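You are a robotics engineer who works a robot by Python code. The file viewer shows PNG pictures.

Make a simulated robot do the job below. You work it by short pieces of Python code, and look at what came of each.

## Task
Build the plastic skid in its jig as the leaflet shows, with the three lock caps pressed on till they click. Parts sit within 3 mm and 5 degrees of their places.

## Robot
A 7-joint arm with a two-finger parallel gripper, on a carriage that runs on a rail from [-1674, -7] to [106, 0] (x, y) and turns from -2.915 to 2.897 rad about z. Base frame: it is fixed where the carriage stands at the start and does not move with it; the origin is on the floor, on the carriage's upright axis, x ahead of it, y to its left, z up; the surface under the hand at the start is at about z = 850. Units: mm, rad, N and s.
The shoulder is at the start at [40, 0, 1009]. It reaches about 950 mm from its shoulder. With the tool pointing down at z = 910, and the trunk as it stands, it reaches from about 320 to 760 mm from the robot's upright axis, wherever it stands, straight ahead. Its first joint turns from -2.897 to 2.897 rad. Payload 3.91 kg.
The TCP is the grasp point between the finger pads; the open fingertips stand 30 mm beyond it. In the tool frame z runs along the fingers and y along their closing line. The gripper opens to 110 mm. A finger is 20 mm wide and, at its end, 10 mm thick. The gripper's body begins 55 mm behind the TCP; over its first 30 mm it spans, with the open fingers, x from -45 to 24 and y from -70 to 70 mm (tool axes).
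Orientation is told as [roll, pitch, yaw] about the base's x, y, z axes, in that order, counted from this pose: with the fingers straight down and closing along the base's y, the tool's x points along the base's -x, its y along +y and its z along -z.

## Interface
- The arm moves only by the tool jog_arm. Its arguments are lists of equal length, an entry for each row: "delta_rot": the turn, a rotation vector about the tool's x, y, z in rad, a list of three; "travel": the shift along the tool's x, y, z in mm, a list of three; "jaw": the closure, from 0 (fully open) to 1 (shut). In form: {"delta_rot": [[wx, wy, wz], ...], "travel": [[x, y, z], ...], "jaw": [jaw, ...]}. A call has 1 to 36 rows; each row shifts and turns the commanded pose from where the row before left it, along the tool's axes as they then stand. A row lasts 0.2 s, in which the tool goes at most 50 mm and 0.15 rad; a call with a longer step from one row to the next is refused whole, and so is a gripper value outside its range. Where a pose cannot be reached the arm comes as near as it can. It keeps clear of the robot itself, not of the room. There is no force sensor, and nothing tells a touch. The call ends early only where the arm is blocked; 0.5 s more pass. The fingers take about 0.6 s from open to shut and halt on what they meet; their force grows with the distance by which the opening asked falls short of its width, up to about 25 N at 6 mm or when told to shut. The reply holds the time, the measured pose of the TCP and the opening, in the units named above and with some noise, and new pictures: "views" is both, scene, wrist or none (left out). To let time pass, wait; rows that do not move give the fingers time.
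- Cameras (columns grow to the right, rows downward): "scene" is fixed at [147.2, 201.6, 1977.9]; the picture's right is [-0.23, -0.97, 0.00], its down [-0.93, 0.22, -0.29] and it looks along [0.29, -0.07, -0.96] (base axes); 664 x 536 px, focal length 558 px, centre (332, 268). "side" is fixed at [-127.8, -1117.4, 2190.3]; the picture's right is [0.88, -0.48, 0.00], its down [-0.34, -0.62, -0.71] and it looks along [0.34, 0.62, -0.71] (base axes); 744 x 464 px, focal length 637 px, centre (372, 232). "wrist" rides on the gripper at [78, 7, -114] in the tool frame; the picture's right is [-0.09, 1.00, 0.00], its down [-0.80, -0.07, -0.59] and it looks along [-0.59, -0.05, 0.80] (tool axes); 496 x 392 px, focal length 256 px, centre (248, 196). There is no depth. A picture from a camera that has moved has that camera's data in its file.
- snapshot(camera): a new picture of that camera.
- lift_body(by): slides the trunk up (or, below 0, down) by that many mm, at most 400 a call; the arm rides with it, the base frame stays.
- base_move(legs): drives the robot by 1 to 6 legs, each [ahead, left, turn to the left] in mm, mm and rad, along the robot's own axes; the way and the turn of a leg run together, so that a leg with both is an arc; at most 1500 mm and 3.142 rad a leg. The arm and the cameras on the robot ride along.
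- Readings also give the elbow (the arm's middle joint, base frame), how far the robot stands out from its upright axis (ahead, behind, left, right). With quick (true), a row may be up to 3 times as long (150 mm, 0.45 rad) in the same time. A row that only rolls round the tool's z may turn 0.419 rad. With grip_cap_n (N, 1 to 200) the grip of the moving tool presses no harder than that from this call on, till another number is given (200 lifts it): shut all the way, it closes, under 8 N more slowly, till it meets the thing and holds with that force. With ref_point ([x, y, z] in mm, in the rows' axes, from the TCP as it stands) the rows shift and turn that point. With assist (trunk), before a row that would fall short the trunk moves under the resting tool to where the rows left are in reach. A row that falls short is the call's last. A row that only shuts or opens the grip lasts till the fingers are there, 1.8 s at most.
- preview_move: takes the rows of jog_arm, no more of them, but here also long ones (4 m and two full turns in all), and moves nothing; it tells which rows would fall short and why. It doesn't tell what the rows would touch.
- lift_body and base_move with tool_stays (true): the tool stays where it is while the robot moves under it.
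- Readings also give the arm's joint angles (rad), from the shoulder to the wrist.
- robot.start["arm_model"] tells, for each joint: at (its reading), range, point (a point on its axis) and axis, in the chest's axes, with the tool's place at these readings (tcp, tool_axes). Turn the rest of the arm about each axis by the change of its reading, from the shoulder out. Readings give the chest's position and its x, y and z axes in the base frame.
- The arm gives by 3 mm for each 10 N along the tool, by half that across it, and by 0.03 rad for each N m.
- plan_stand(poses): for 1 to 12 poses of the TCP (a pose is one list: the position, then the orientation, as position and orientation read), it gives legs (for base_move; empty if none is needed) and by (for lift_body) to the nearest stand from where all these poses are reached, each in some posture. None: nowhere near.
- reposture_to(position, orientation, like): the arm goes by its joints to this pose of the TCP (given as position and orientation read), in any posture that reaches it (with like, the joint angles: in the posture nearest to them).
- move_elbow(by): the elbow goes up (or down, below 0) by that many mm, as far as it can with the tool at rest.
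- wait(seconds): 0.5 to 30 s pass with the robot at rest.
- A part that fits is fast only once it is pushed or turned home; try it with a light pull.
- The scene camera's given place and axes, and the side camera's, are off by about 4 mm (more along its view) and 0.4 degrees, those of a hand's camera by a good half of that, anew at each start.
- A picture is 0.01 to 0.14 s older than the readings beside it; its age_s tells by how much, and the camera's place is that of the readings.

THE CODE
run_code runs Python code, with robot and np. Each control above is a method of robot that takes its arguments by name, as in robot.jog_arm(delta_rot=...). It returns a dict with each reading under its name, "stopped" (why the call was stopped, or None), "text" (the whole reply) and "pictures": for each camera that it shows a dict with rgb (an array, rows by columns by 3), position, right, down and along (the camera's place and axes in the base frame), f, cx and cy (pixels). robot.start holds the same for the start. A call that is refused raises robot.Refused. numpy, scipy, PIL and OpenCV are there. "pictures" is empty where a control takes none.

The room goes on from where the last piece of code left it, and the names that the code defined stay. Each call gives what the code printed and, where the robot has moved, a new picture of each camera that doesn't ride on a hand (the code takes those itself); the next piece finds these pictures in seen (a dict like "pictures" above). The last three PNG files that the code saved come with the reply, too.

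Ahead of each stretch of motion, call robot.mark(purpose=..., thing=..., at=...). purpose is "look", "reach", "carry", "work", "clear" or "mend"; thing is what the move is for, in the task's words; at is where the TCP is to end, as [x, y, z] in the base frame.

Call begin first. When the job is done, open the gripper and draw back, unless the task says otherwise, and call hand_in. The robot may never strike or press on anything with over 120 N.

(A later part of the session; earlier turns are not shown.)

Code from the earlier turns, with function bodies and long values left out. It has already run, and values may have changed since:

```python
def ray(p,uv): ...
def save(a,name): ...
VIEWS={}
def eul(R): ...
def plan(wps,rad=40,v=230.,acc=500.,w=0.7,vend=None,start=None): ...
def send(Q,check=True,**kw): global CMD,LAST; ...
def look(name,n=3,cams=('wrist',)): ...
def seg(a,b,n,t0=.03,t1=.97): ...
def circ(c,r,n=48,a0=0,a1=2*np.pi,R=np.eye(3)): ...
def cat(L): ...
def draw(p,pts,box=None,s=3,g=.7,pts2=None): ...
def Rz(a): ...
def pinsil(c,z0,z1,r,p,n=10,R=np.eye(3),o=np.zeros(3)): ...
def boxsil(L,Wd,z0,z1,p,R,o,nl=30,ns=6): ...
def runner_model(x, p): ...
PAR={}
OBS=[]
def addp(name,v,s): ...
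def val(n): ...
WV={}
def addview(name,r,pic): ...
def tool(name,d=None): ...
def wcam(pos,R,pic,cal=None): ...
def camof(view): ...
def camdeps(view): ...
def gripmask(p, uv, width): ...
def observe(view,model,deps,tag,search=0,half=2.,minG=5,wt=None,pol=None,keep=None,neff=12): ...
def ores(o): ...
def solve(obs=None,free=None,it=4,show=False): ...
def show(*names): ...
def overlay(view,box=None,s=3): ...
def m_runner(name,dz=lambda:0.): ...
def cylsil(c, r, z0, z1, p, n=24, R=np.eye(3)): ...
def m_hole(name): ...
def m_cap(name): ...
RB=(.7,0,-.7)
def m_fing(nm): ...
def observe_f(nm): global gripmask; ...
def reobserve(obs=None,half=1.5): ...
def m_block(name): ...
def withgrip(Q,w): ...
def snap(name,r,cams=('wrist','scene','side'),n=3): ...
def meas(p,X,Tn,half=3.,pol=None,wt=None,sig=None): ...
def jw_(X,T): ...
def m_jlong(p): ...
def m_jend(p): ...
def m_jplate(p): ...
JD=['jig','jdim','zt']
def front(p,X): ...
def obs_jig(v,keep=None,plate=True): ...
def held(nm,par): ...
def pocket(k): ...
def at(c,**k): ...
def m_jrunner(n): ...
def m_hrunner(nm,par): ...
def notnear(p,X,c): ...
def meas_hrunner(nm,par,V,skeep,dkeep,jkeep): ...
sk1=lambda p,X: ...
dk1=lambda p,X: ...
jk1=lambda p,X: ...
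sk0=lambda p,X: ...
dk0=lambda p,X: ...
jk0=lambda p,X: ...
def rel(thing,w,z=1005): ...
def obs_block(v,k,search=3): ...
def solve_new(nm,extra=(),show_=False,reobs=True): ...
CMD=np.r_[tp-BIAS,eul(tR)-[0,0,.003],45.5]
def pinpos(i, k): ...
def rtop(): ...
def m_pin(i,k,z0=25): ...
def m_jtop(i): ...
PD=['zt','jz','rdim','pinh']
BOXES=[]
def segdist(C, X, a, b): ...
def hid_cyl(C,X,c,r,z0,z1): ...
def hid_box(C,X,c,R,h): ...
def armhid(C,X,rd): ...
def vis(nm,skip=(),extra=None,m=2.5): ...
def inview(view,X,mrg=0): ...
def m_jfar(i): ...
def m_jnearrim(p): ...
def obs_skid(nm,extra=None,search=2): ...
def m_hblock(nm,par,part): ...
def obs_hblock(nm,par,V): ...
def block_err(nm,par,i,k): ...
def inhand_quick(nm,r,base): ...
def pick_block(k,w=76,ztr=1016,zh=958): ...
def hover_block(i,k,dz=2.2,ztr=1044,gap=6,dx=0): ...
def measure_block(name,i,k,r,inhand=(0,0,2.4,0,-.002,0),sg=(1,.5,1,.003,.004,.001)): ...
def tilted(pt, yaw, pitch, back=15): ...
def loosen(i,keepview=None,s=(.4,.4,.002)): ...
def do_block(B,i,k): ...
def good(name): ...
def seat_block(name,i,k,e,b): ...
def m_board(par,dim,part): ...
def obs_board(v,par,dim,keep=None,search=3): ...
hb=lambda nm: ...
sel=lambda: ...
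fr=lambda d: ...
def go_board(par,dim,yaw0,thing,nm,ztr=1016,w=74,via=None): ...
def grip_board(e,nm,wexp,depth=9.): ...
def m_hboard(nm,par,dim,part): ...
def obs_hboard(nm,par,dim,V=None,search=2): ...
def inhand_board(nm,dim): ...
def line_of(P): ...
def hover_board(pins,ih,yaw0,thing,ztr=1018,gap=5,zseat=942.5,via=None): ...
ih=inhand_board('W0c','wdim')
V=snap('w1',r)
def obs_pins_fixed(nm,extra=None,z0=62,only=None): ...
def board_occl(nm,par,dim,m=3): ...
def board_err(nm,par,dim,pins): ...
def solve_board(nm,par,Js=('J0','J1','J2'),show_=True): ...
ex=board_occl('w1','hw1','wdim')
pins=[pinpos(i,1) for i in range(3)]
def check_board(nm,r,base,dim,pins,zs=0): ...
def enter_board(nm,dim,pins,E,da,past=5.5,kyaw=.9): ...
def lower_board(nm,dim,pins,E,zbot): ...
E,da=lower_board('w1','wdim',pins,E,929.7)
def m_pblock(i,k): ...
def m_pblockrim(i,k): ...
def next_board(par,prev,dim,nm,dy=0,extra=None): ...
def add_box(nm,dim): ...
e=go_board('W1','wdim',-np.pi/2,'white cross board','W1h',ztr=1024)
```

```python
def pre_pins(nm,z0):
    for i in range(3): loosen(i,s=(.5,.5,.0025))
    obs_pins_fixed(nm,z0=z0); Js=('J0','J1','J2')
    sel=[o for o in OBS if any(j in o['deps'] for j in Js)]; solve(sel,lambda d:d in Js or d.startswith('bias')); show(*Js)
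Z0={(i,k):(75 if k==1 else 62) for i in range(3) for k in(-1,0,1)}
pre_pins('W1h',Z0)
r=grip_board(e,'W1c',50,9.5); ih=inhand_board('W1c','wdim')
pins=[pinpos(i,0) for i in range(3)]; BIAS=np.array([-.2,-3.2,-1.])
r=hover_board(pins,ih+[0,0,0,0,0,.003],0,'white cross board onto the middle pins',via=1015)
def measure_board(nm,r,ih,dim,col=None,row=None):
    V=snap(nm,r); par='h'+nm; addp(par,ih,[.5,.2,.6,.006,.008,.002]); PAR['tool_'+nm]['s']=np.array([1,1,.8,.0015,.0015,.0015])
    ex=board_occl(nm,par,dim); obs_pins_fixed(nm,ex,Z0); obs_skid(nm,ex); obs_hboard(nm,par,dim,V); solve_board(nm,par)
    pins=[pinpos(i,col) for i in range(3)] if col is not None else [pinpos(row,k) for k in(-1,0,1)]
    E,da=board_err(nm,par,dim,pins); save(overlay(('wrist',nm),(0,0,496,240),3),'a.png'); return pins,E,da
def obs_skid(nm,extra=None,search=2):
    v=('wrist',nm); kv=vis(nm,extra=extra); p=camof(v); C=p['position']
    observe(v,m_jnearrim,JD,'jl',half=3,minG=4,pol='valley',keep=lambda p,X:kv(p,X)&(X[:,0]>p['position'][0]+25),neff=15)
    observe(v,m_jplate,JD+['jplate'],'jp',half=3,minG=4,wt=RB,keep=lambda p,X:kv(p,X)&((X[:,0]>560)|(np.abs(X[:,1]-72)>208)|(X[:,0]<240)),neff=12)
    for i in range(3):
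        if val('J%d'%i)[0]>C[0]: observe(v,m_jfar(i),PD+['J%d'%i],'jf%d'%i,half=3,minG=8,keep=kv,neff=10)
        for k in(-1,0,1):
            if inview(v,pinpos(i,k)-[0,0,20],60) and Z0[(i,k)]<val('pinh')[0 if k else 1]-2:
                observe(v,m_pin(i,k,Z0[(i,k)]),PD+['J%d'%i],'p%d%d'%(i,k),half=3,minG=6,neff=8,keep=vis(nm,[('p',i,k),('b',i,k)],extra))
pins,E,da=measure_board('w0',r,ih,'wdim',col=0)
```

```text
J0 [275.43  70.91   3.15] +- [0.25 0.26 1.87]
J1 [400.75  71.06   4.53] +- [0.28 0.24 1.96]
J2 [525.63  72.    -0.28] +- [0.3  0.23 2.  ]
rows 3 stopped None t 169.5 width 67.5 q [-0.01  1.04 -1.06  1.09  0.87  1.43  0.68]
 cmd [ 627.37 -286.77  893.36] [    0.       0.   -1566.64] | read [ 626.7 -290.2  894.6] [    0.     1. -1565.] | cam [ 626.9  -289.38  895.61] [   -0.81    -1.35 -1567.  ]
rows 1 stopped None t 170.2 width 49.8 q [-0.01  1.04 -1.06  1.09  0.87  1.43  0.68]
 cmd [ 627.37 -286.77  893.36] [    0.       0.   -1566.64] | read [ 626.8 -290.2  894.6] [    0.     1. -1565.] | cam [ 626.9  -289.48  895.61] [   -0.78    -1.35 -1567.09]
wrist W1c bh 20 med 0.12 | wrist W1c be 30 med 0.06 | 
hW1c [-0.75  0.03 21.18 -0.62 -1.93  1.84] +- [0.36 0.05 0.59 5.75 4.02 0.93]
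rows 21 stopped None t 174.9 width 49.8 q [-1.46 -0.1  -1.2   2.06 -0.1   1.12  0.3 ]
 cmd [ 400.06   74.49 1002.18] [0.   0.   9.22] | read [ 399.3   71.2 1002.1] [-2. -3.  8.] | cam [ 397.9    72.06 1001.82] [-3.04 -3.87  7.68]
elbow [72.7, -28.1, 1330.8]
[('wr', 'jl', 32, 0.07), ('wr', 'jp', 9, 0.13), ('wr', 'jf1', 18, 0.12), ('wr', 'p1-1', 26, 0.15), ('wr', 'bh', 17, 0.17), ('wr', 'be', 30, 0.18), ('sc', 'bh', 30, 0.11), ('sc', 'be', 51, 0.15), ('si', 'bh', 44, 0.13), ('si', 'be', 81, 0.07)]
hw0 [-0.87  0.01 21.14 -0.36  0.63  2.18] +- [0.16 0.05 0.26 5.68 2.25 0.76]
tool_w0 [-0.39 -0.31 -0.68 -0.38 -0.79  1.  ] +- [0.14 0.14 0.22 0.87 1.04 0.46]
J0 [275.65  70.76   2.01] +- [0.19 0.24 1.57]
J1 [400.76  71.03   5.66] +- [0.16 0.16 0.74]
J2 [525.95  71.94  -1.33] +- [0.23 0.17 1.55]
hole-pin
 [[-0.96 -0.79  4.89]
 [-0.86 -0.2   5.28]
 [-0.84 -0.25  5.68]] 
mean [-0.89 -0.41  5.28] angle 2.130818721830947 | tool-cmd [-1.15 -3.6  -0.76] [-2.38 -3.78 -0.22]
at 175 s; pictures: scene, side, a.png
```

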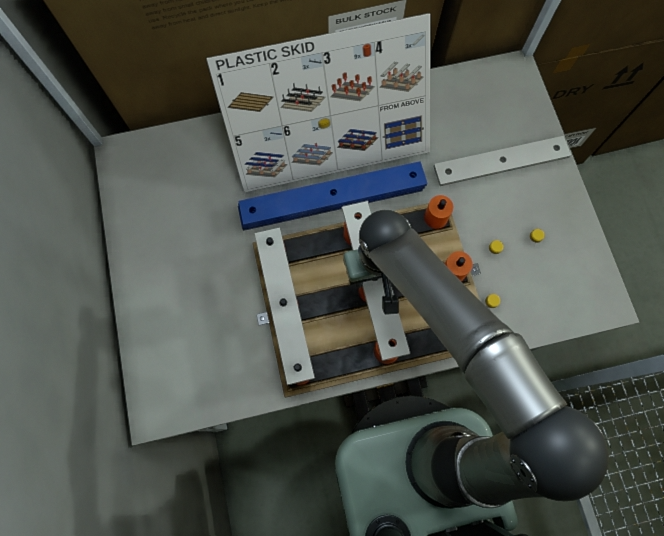

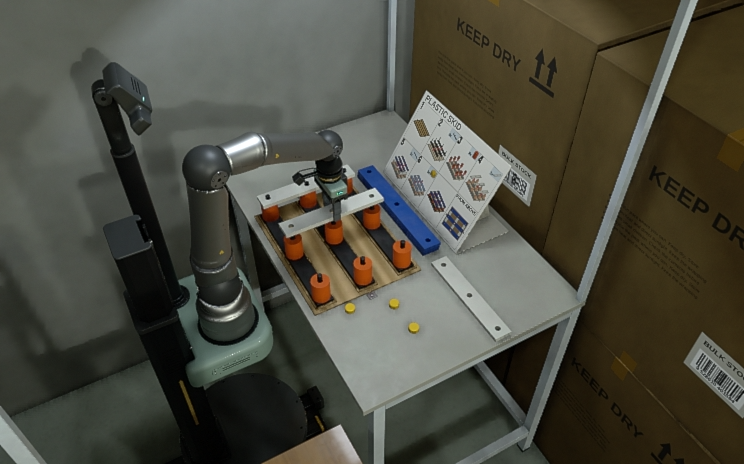

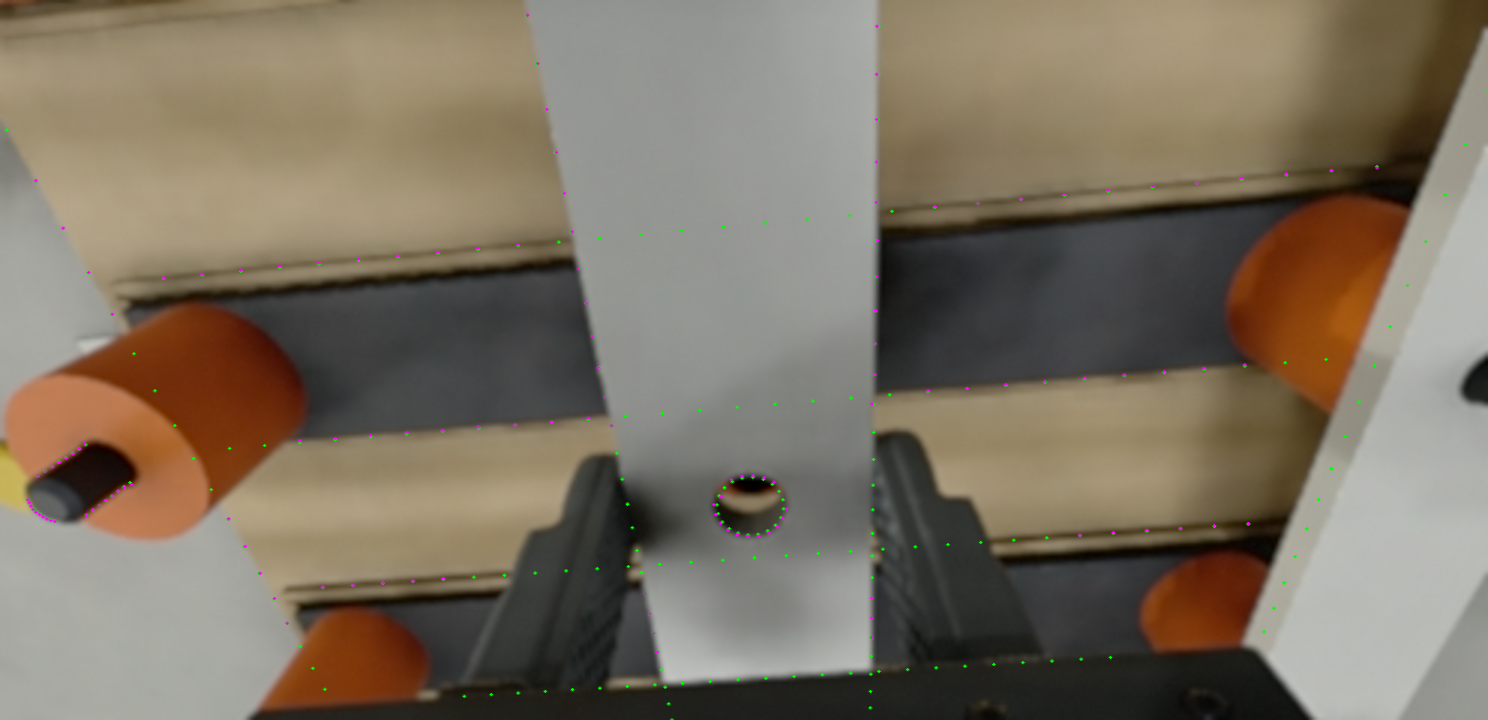

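```python
E,da=enter_board('w0','wdim',pins,E,da,kyaw=.5)
assert E[:,2].max()<-3.5
E,da=lower_board('w0','wdim',pins,E,930.3)
assert abs((E[:,2]+963).mean()-931)<1.8
save(draw(VIEWS['w0s']['side'],None,(245,135,425,310),6),'c.png')
next_board('W2','W1','wdim','w0s',3); add_box('w0s','wdim')
for i in range(3): Z0[(i,0)]=75
rel('white cross board',74,1020); BIAS=np.array([-.3,-3.6,-.2])
e=go_board('W2','wdim',-np.pi/2,'white cross board','W2h',ztr=1026)
```

```text
rows 5 stopped None t 176.1 width 49.8 q [-1.46 -0.05 -1.23  2.08 -0.06  1.08  0.25]
 cmd [400.94  74.91 991.  ] [0.   0.   8.16] | read [399.2  71.  990.1] [-2. -3.  8.] | cam [400.58  72.98 990.51] [-2.07 -6.35  7.84]
hw0a [-0.72  0.02 20.97  0.26  0.6   2.45] +- [0.18 0.05 0.31 8.47 2.41 0.81]
tool_w0a [ 1.    0.78 -0.16 -0.49 -2.15  0.93] +- [0.13 0.15 0.24 0.99 1.21 0.44]
hole-pin
 [[ 0.23  0.14 -6.6 ]
 [ 0.33  0.68 -6.03]
 [ 0.34  0.59 -5.46]] 
mean [ 0.3   0.47 -6.03] angle 1.7792708570869251 | tool-cmd [-0.74 -3.13 -1.06] [-2.51 -5.14  0.77]
rows 4 stopped None t 177.3 width 49.8 q [-1.42  0.04 -1.25  2.12  0.04  1.    0.14]
 cmd [400.94  74.91 964.33] [0.   0.   8.16] | read [400.1  71.8 963.5] [-2. -1.  8.] | cam [400.23  73.53 963.87] [-1.   -3.33  8.19]
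hw0s [-0.71  0.01 20.88  2.02 -0.82  2.69] +- [0.18 0.05 0.3  8.12 2.58 0.82]
tool_w0s [ 0.09 -0.29  0.36  1.84 -2.    1.41] +- [0.12 0.07 0.18 0.36 1.21 0.35]
hole-pin
 [[  0.15  -0.11 -32.5 ]
 [  0.25   0.46 -32.02]
 [  0.26   0.4  -31.54]] 
mean [  0.22   0.25 -32.02] angle 2.014044456644206 | tool-cmd [-0.76 -3.4  -0.47] [-0.18 -3.01  1.25]
scene  W2h 48 med 0.08 | scene  W2e 72 med 0.05 | side  W2h 48 med 0.05 | side  W2e 72 med 0.04 | 
W2 [ 627.05 -287.38  860.92    4.17] +- [0.16 0.16 0.27 1.31]
rows 1 stopped None t 177.8 width 73.7 q [-1.42  0.04 -1.25  2.12  0.05  1.    0.14]
 cmd [400.94  74.91 964.33] [0.   0.   8.16] | read [400.1  71.8 963.4] [ 0. -1.  6.] | cam [400.22  73.47 963.85] [-0.47 -3.21  7.98]
rows 18 stopped None t 181.9 width 73.7 q [-0.02  1.04 -1.1   1.08  0.88  1.46  0.68]
 cmd [ 627.35 -283.78  907.92] [    0.       0.   -1566.62] | read [ 626.4 -287.   909. ] [    2.    -2. -1564.] | cam [ 626.16 -286.62  909.89] [    1.81    -2.65 -1567.52]
elbow [376.2, -26.7, 1127.6]
wrist W2h W2h 16 med 0.08 | wrist W2h W2e 41 med 0.07 | 
hand minus board [-0.1   0.38 48.16] rot [ 2.1  -1.79  0.77] tool-cmd [-0.4  -3.22  1.16]
at 182 s; pictures: scene, side, c.png, a.png
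```

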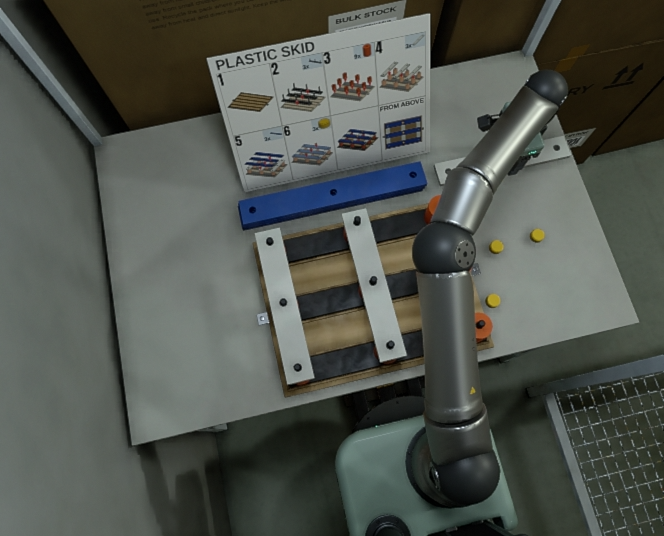

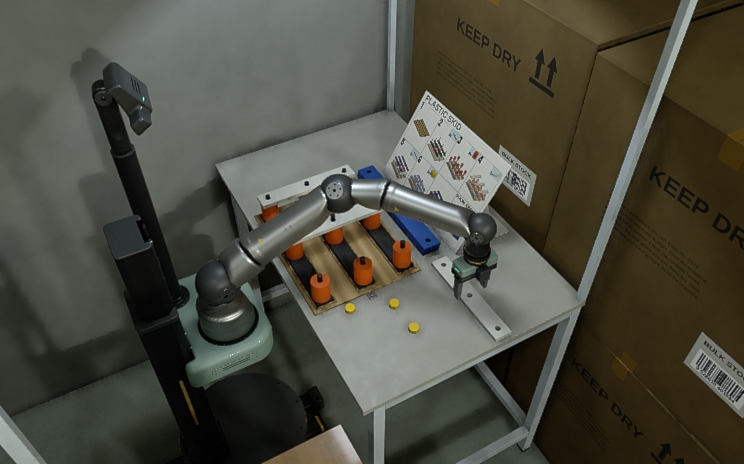

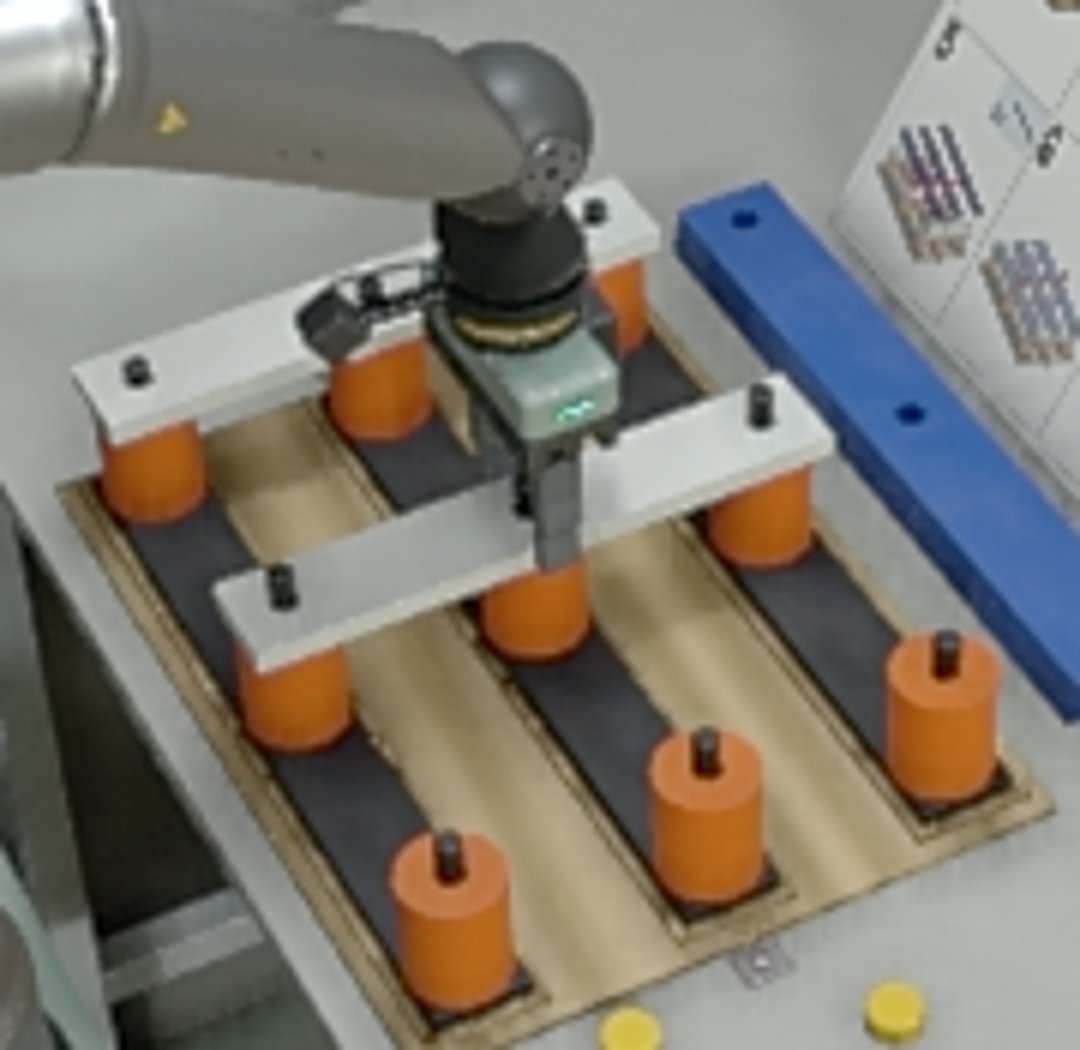

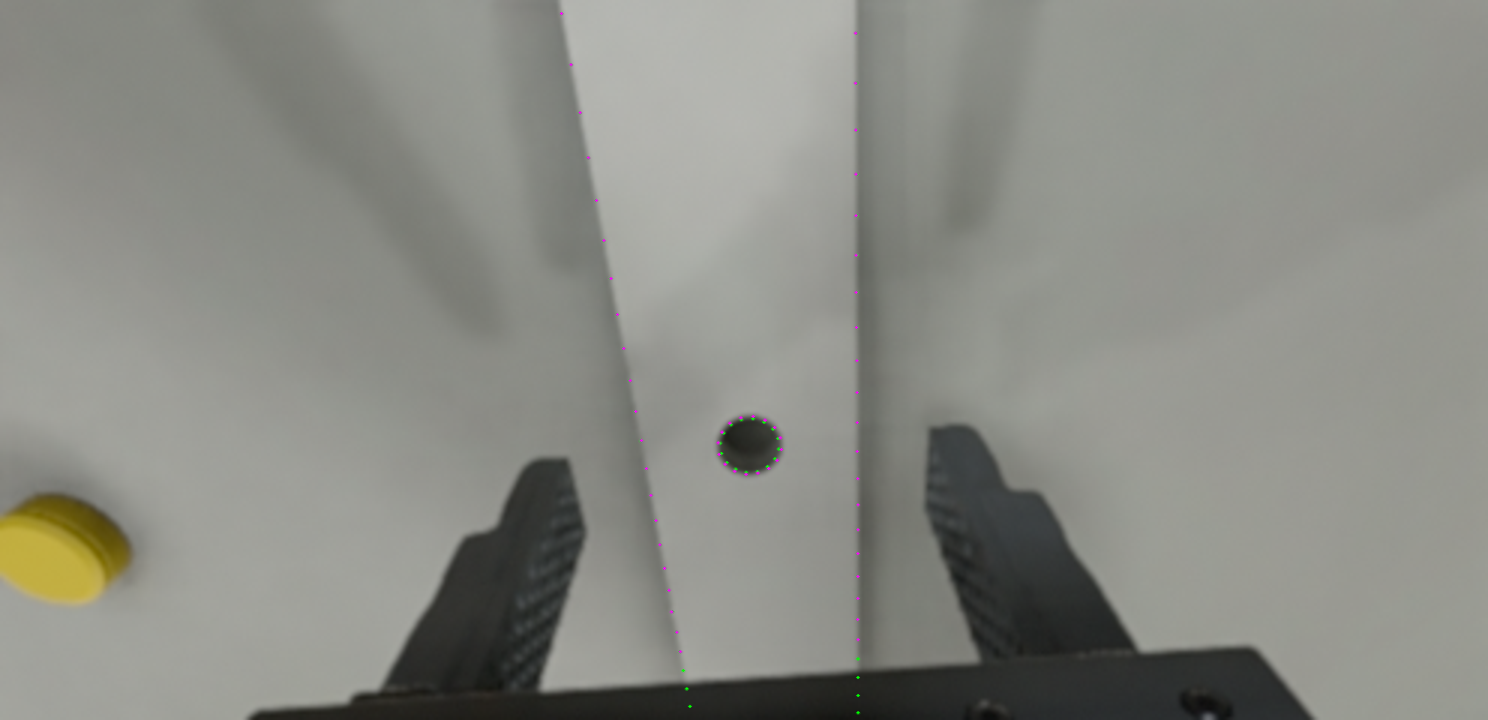

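```python
pre_pins('W2h',Z0)
r=grip_board(e,'W2c',50,9.3); ih=inhand_board('W2c','wdim')
pins=[pinpos(i,-1) for i in range(3)]; BIAS=np.array([-.8,-3.4,-.8])
r=hover_board(pins,ih+[0,0,0,0,0,.002],0,'white cross board onto the right pins',via=1018)
pins,E,da=measure_board('w-1',r,ih,'wdim',col=-1)
```

```text
J0 [275.68  70.79   2.15] +- [0.38 0.43 2.06]
J1 [400.66  71.02   5.24] +- [0.39 0.42 2.09]
J2 [525.83  71.9   -1.84] +- [0.4  0.41 2.11]
rows 3 stopped None t 183.5 width 67.8 q [-0.03  1.06 -1.08  1.12  0.89  1.41  0.66]
 cmd [ 627.45 -284.17  880.47] [    0.       0.   -1566.62] | read [ 626.4 -288.2  881.9] [    2.    -2. -1565.] | cam [ 625.48 -288.55  881.94] [    3.14    -2.01 -1567.98]
rows 1 stopped None t 184.2 width 49.9 q [-0.03  1.06 -1.08  1.12  0.89  1.41  0.66]
 cmd [ 627.45 -284.17  880.47] [    0.       0.   -1566.62] | read [ 626.5 -288.2  881.9] [    2.    -2. -1565.] | cam [ 625.57 -288.55  881.94] [    3.06    -2.01 -1567.94]
wrist W2c bh 20 med 0.11 | wrist W2c be 28 med 0.06 | 
hW2c [ 0.06 -0.01 20.55  0.32  0.24  0.52] +- [0.35 0.06 0.59 5.75 4.05 0.93]
rows 21 stopped None t 188.8 width 49.9 q [-1.    0.01 -1.29  2.05  0.02  1.08 -0.31]
 cmd [ 401.9  -100.37  990.75] [0.   0.   6.96] | read [ 401.7 -105.4  991.5] [ 1. -3.  8.] | cam [ 401.87 -101.62  991.69] [ 0.51 -6.26  7.94]
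elbow [80.2, -4.2, 1328.7]
[('wr', 'jl', 16, 0.07), ('wr', 'jf1', 8, 0.1), ('wr', 'bh', 17, 0.15), ('wr', 'be', 26, 0.11), ('sc', 'bh', 20, 0.1), ('sc', 'be', 42, 0.06), ('si', 'bh', 44, 0.09), ('si', 'be', 81, 0.08)]
hw-1 [ 0.27  0.11 20.14  1.02  2.94 -0.51] +- [0.17 0.05 0.29 5.61 2.26 0.77]
tool_w-1 [-0.69  0.91 -0.66 -0.41 -0.46 -0.42] +- [0.17 0.17 0.28 1.35 1.27 0.86]
J0 [275.68  70.79   2.14] +- [0.38 0.43 2.06]
J1 [400.62  71.01   5.3 ] +- [0.28 0.41 1.76]
J2 [525.83  71.9   -1.84] +- [0.4  0.41 2.11]
hole-pin
 [[-0.45 -1.17  6.24]
 [-0.74 -0.37  6.3 ]
 [ 0.51 -0.25  6.36]] 
mean [-0.23 -0.6   6.3 ] angle 3.6459825487757027 | tool-cmd [-0.9  -4.12  0.1 ] [ 0.59 -3.46  0.62]
at 189 s; pictures: scene, side, a.png
```

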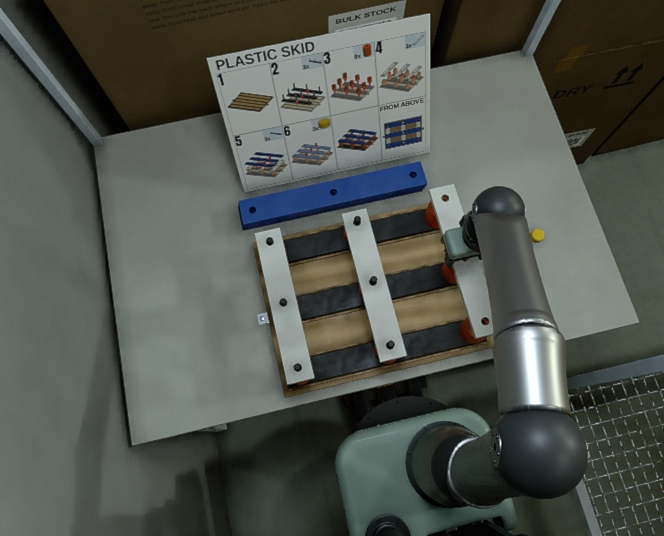

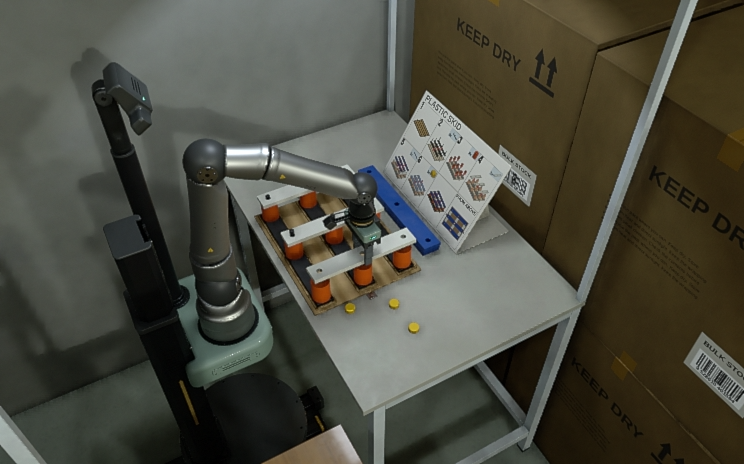

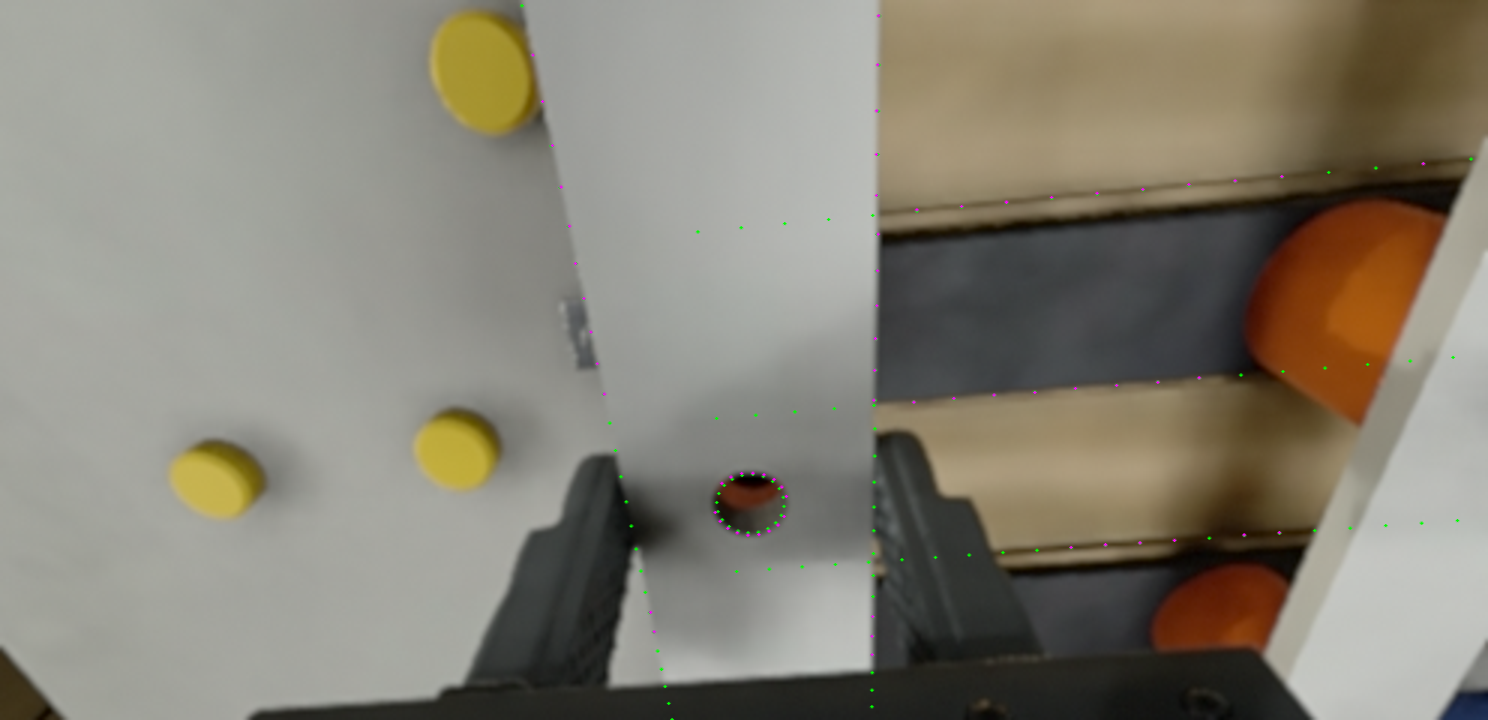

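```python
def hid_box(C,X,c,R,h):
    o=(C-c)@R; D=(X-C)@R; D=np.where(np.abs(D)<1e-9,1e-9,D); t0=(-h-o)/D; t1=(h-o)/D
    a=np.minimum(t0,t1).max(1); b=np.maximum(t0,t1).min(1); return (a<b)&(a<1.0)&(b>0)
for i in range(3): loosen(i,'w-1',s=(.6,.6,.003))
obs_pins_fixed('W2h',z0=Z0); obs_pins_fixed('w0s',z0=Z0); obs_pins_fixed('w-1',board_occl('w-1','hw-1','wdim'),Z0)
for k in('C0','C1','C2'): observe(('wrist','w-1'),m_cap(k),[k,'zt','cdim'],k,search=2,wt=RB,minG=8,neff=4,keep=lambda p,X:~board_occl('w-1','hw-1','wdim')(p['position'],X))
solve_board('w-1','hw-1'); pins=[pinpos(i,-1) for i in range(3)]; print(np.array(pins)); E,da=board_err('w-1','hw-1','wdim',pins)
save(overlay(('side',VIEWS['w0s']['side']),(245,135,425,310),6),'c.png'); save(overlay(('scene',VIEWS['W2h']['scene']),(245,195,505,400),5),'b.png')
```

```text
[('wr', 'jl', 16, 0.07), ('wr', 'jf1', 9, 0.12), ('wr', 'bh', 17, 0.17), ('wr', 'be', 26, 0.16), ('sc', 'bh', 20, 0.16), ('sc', 'be', 42, 0.13), ('si', 'bh', 45, 0.09), ('si', 'be', 83, 0.07), ('wr', 'C0', 17, 0.26), ('wr', 'C1', 24, 0.16), ('wr', 'C2', 24, 0.13)]
hw-1 [ 0.31  0.1  20.14  1.29  5.35 -0.07] +- [0.16 0.05 0.26 5.6  2.13 0.74]
tool_w-1 [-0.51  0.86 -0.52 -1.77 -2.14  1.3 ] +- [0.15 0.15 0.21 0.82 1.12 0.59]
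J0 [275.54  70.6    2.92] +- [0.11 0.11 0.84]
J1 [400.57  71.21   6.53] +- [0.13 0.11 0.85]
J2 [525.29  72.23   1.95] +- [0.15 0.1  1.03]
[[ 276.05 -104.41  952.4 ]
 [ 401.71 -103.79  952.4 ]
 [ 525.63 -102.78  952.4 ]]
hole-pin
 [[-0.27 -1.25  6.47]
 [-0.73 -0.69  6.44]
 [ 0.55 -0.53  6.41]] 
mean [-0.15 -0.82  6.44] angle 2.8484125672838463 | tool-cmd [-0.71 -4.17  0.23] [-0.79 -5.12  2.35]
at 189 s; pictures: c.png, b.png
```

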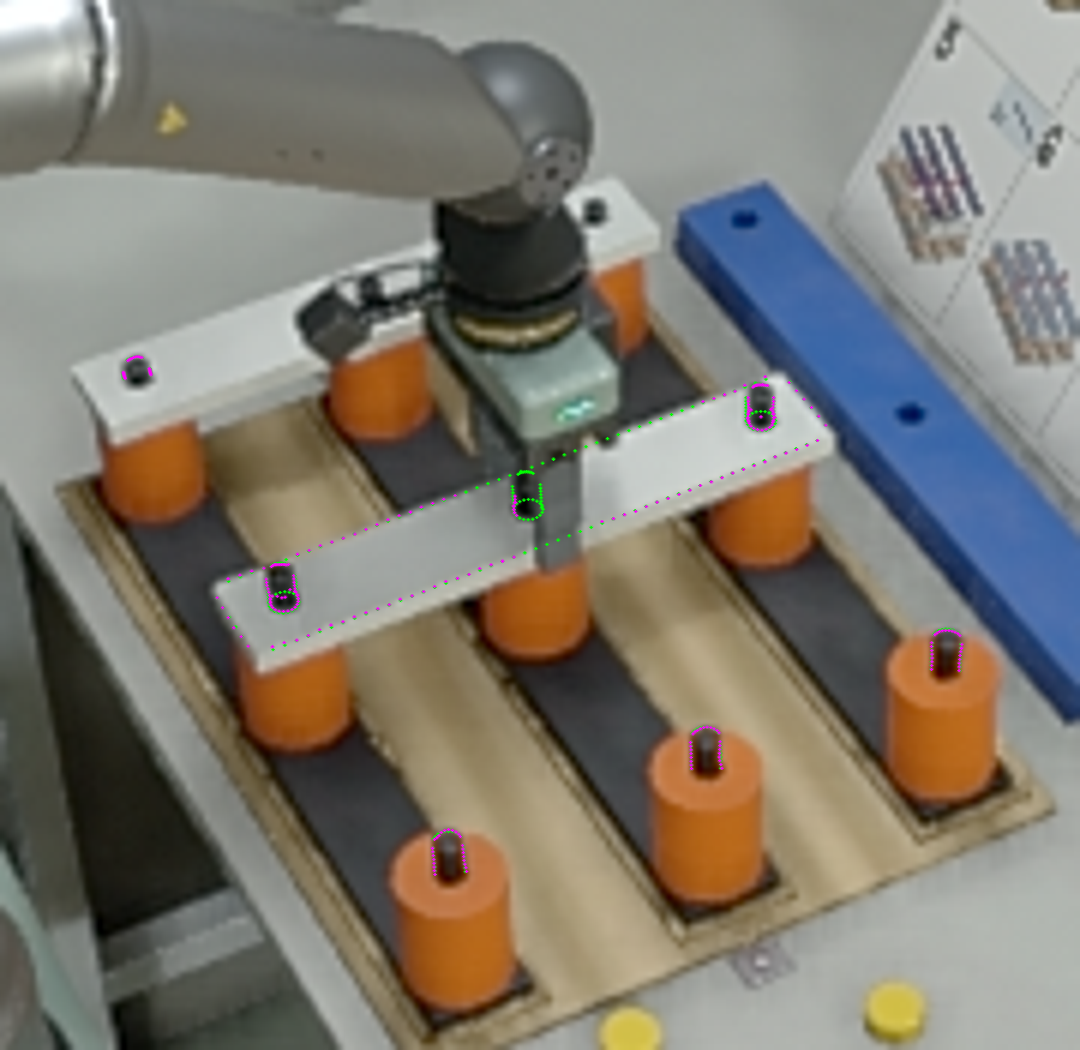

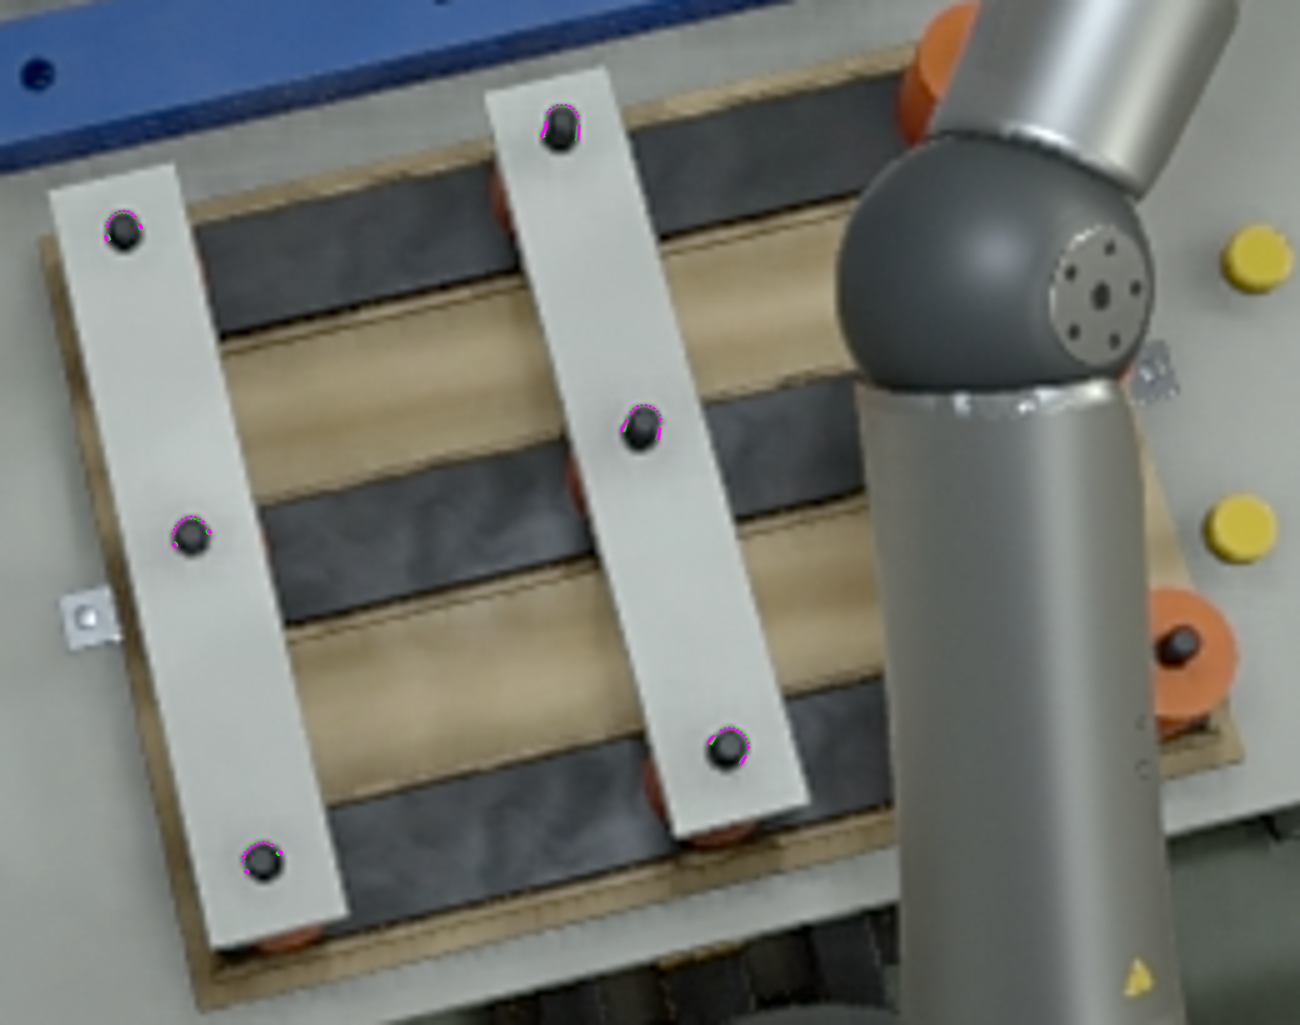

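```python
E,da=enter_board('w-1','wdim',pins,E,da,kyaw=.7)
assert E[:,2].max()<-3.5
E,da=lower_board('w-1','wdim',pins,E,930.3)
save(draw(VIEWS['w-1s']['side'],None,(245,135,445,320),6),'c.png')
q=wcam(np.zeros(3),np.eye(3),WV['W2h']['pic']); 
for uv in [(251,713),(1253,648),(352,695)]:
    for z in(-55,-58): d=ray(q,np.array(uv)/3); print(uv,q['position']+d*(z-q['position'][2])/d[2])
save(draw(WV['W2h']['pic'],None,(0,130,496,392),3,.5),'a.png')
```

```text
rows 5 stopped None t 190.2 width 49.9 q [-0.98  0.05 -1.29  2.07  0.06  1.05 -0.35]
 cmd [402.05 -99.55 978.78] [0.   0.   4.97] | read [ 400.3 -103.7  978.3] [ 1. -3.  8.] | cam [ 401.77 -101.07  980.  ] [-0.45 -6.29  7.32]
hw-1a [ 0.5   0.13 19.71  2.52  2.13 -0.94] +- [0.21 0.06 0.35 8.42 2.48 0.85]
tool_w-1a [ 0.88  0.5   0.4  -0.71 -0.5   0.01] +- [0.18 0.18 0.31 1.69 1.57 0.97]
hole-pin
 [[-0.49  0.19 -5.58]
 [-0.95  0.7  -5.41]
 [ 0.33  0.8  -5.24]] 
mean [-0.37  0.56 -5.41] angle 2.4303518843541756 | tool-cmd [-0.87 -3.65 -0.07] [ 0.29 -3.5   3.05]
rows 3 stopped None t 191.0 width 49.9 q [-0.93  0.11 -1.27  2.1   0.12  1.01 -0.42]
 cmd [402.05 -99.55 962.09] [0.   0.   4.97] | read [ 401.5 -103.5  961.6] [ 2. -3.  8.] | cam [ 402.09 -102.84  963.32] [ 1.16 -2.97  8.01]
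hw-1s [ 0.42  0.11 19.91  1.12  1.96 -0.57] +- [0.21 0.05 0.34 8.15 2.52 0.83]
tool_w-1s [-0.34  0.24  1.16 -0.61  0.43  0.34] +- [0.16 0.09 0.26 1.66 1.53 0.94]
hole-pin
 [[ -0.45   0.17 -21.62]
 [ -0.91   0.67 -21.55]
 [  0.37   0.78 -21.47]] 
mean [ -0.33   0.54 -21.55] angle 2.388072305269981 | tool-cmd [-0.89 -3.71  0.67] [ 1.39 -2.57  3.38]
(251, 713) [ 21.95 -55.09 -55.  ]
(251, 713) [ 24.77 -52.09 -58.  ]
(1253, 648) [ 21.86  54.66 -55.  ]
(1253, 648) [ 24.68  52.3  -58.  ]
(352, 695) [ 23.67 -42.59 -55.  ]
(352, 695) [ 26.4 -40.2 -58. ]
at 191 s; pictures: scene, side, c.png, a.png
```

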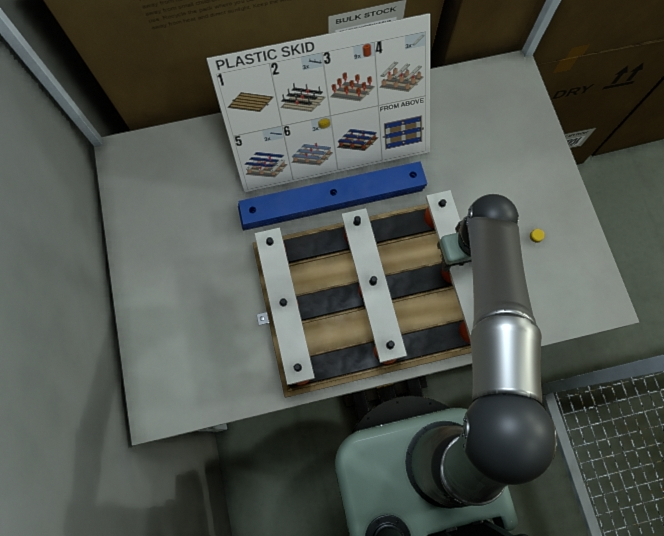

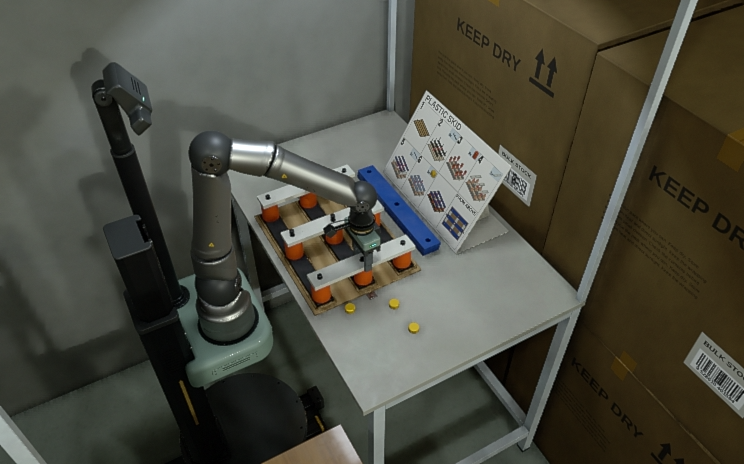

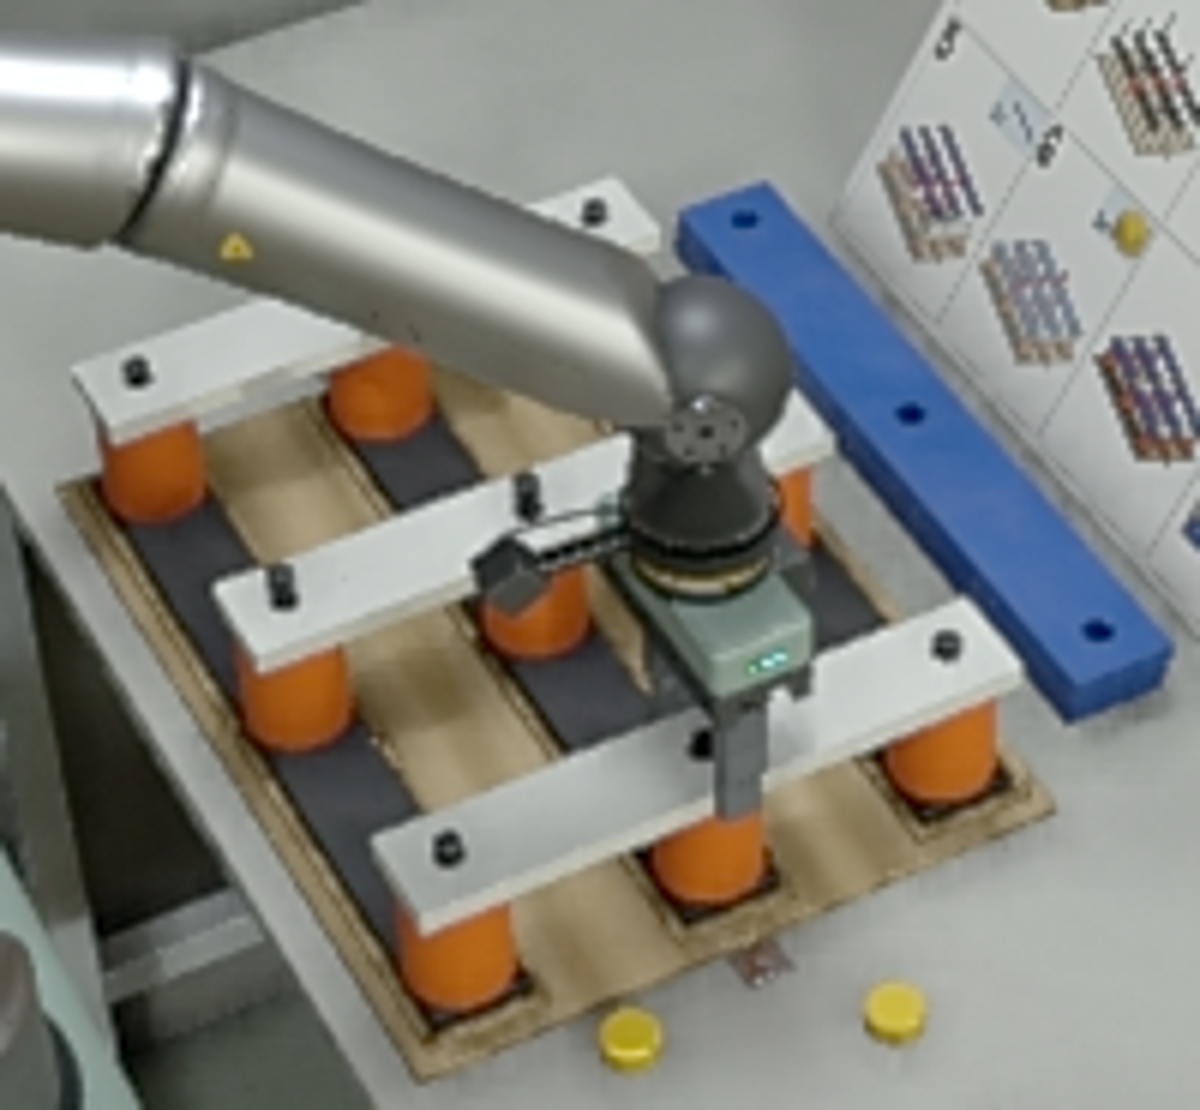

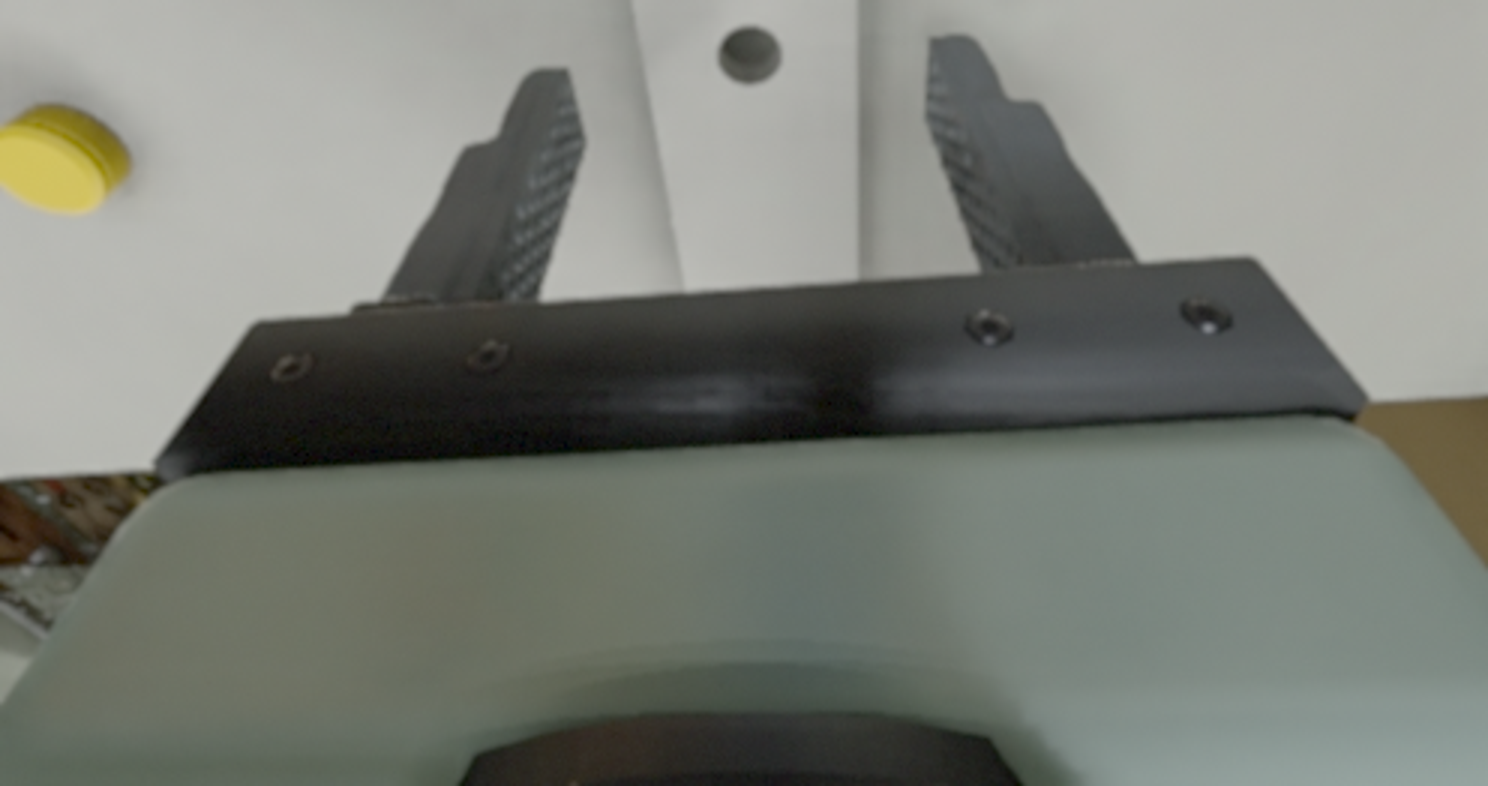

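```python
add_box('w-1s','wdim')
for i in range(3): Z0[(i,-1)]=75
rel('white cross board',70,1020); BIAS=np.array([-.5,-3.3,0.])
e=go_board('U0','udim',-np.pi/2,'blue deck board','U0h',ztr=1020,w=72)
```

```text
rows 1 stopped None t 191.6 width 69.7 q [-0.93  0.11 -1.27  2.1   0.13  1.01 -0.42]
 cmd [402.05 -99.55 962.09] [0.   0.   4.97] | read [ 400.5 -102.4  961.6] [ 2. -1.  8.] | cam [ 401.23 -102.03  963.86] [ 0.9  -5.9   9.71]
rows 17 stopped None t 195.5 width 71.5 q [-0.8   0.91 -1.19  1.37  0.84  1.4   1.2 ]
 cmd [626.1   99.82 931.38] [    0.       0.   -1566.84] | read [625.4  95.5 931.7] [    2.    -1. -1567.] | cam [625.29  96.43 932.99] [    0.91    -3.8  -1565.86]
elbow [278.0, 197.0, 1173.1]
wrist U0h U0h 16 med 0.08 | wrist U0h U0e 31 med 0.08 | 
hand minus board [-0.25 -0.86 46.98] rot [ 1.96 -1.12  0.57] tool-cmd [-0.75 -4.16 -0.02]
at 195 s; pictures: scene, side, a.png
```

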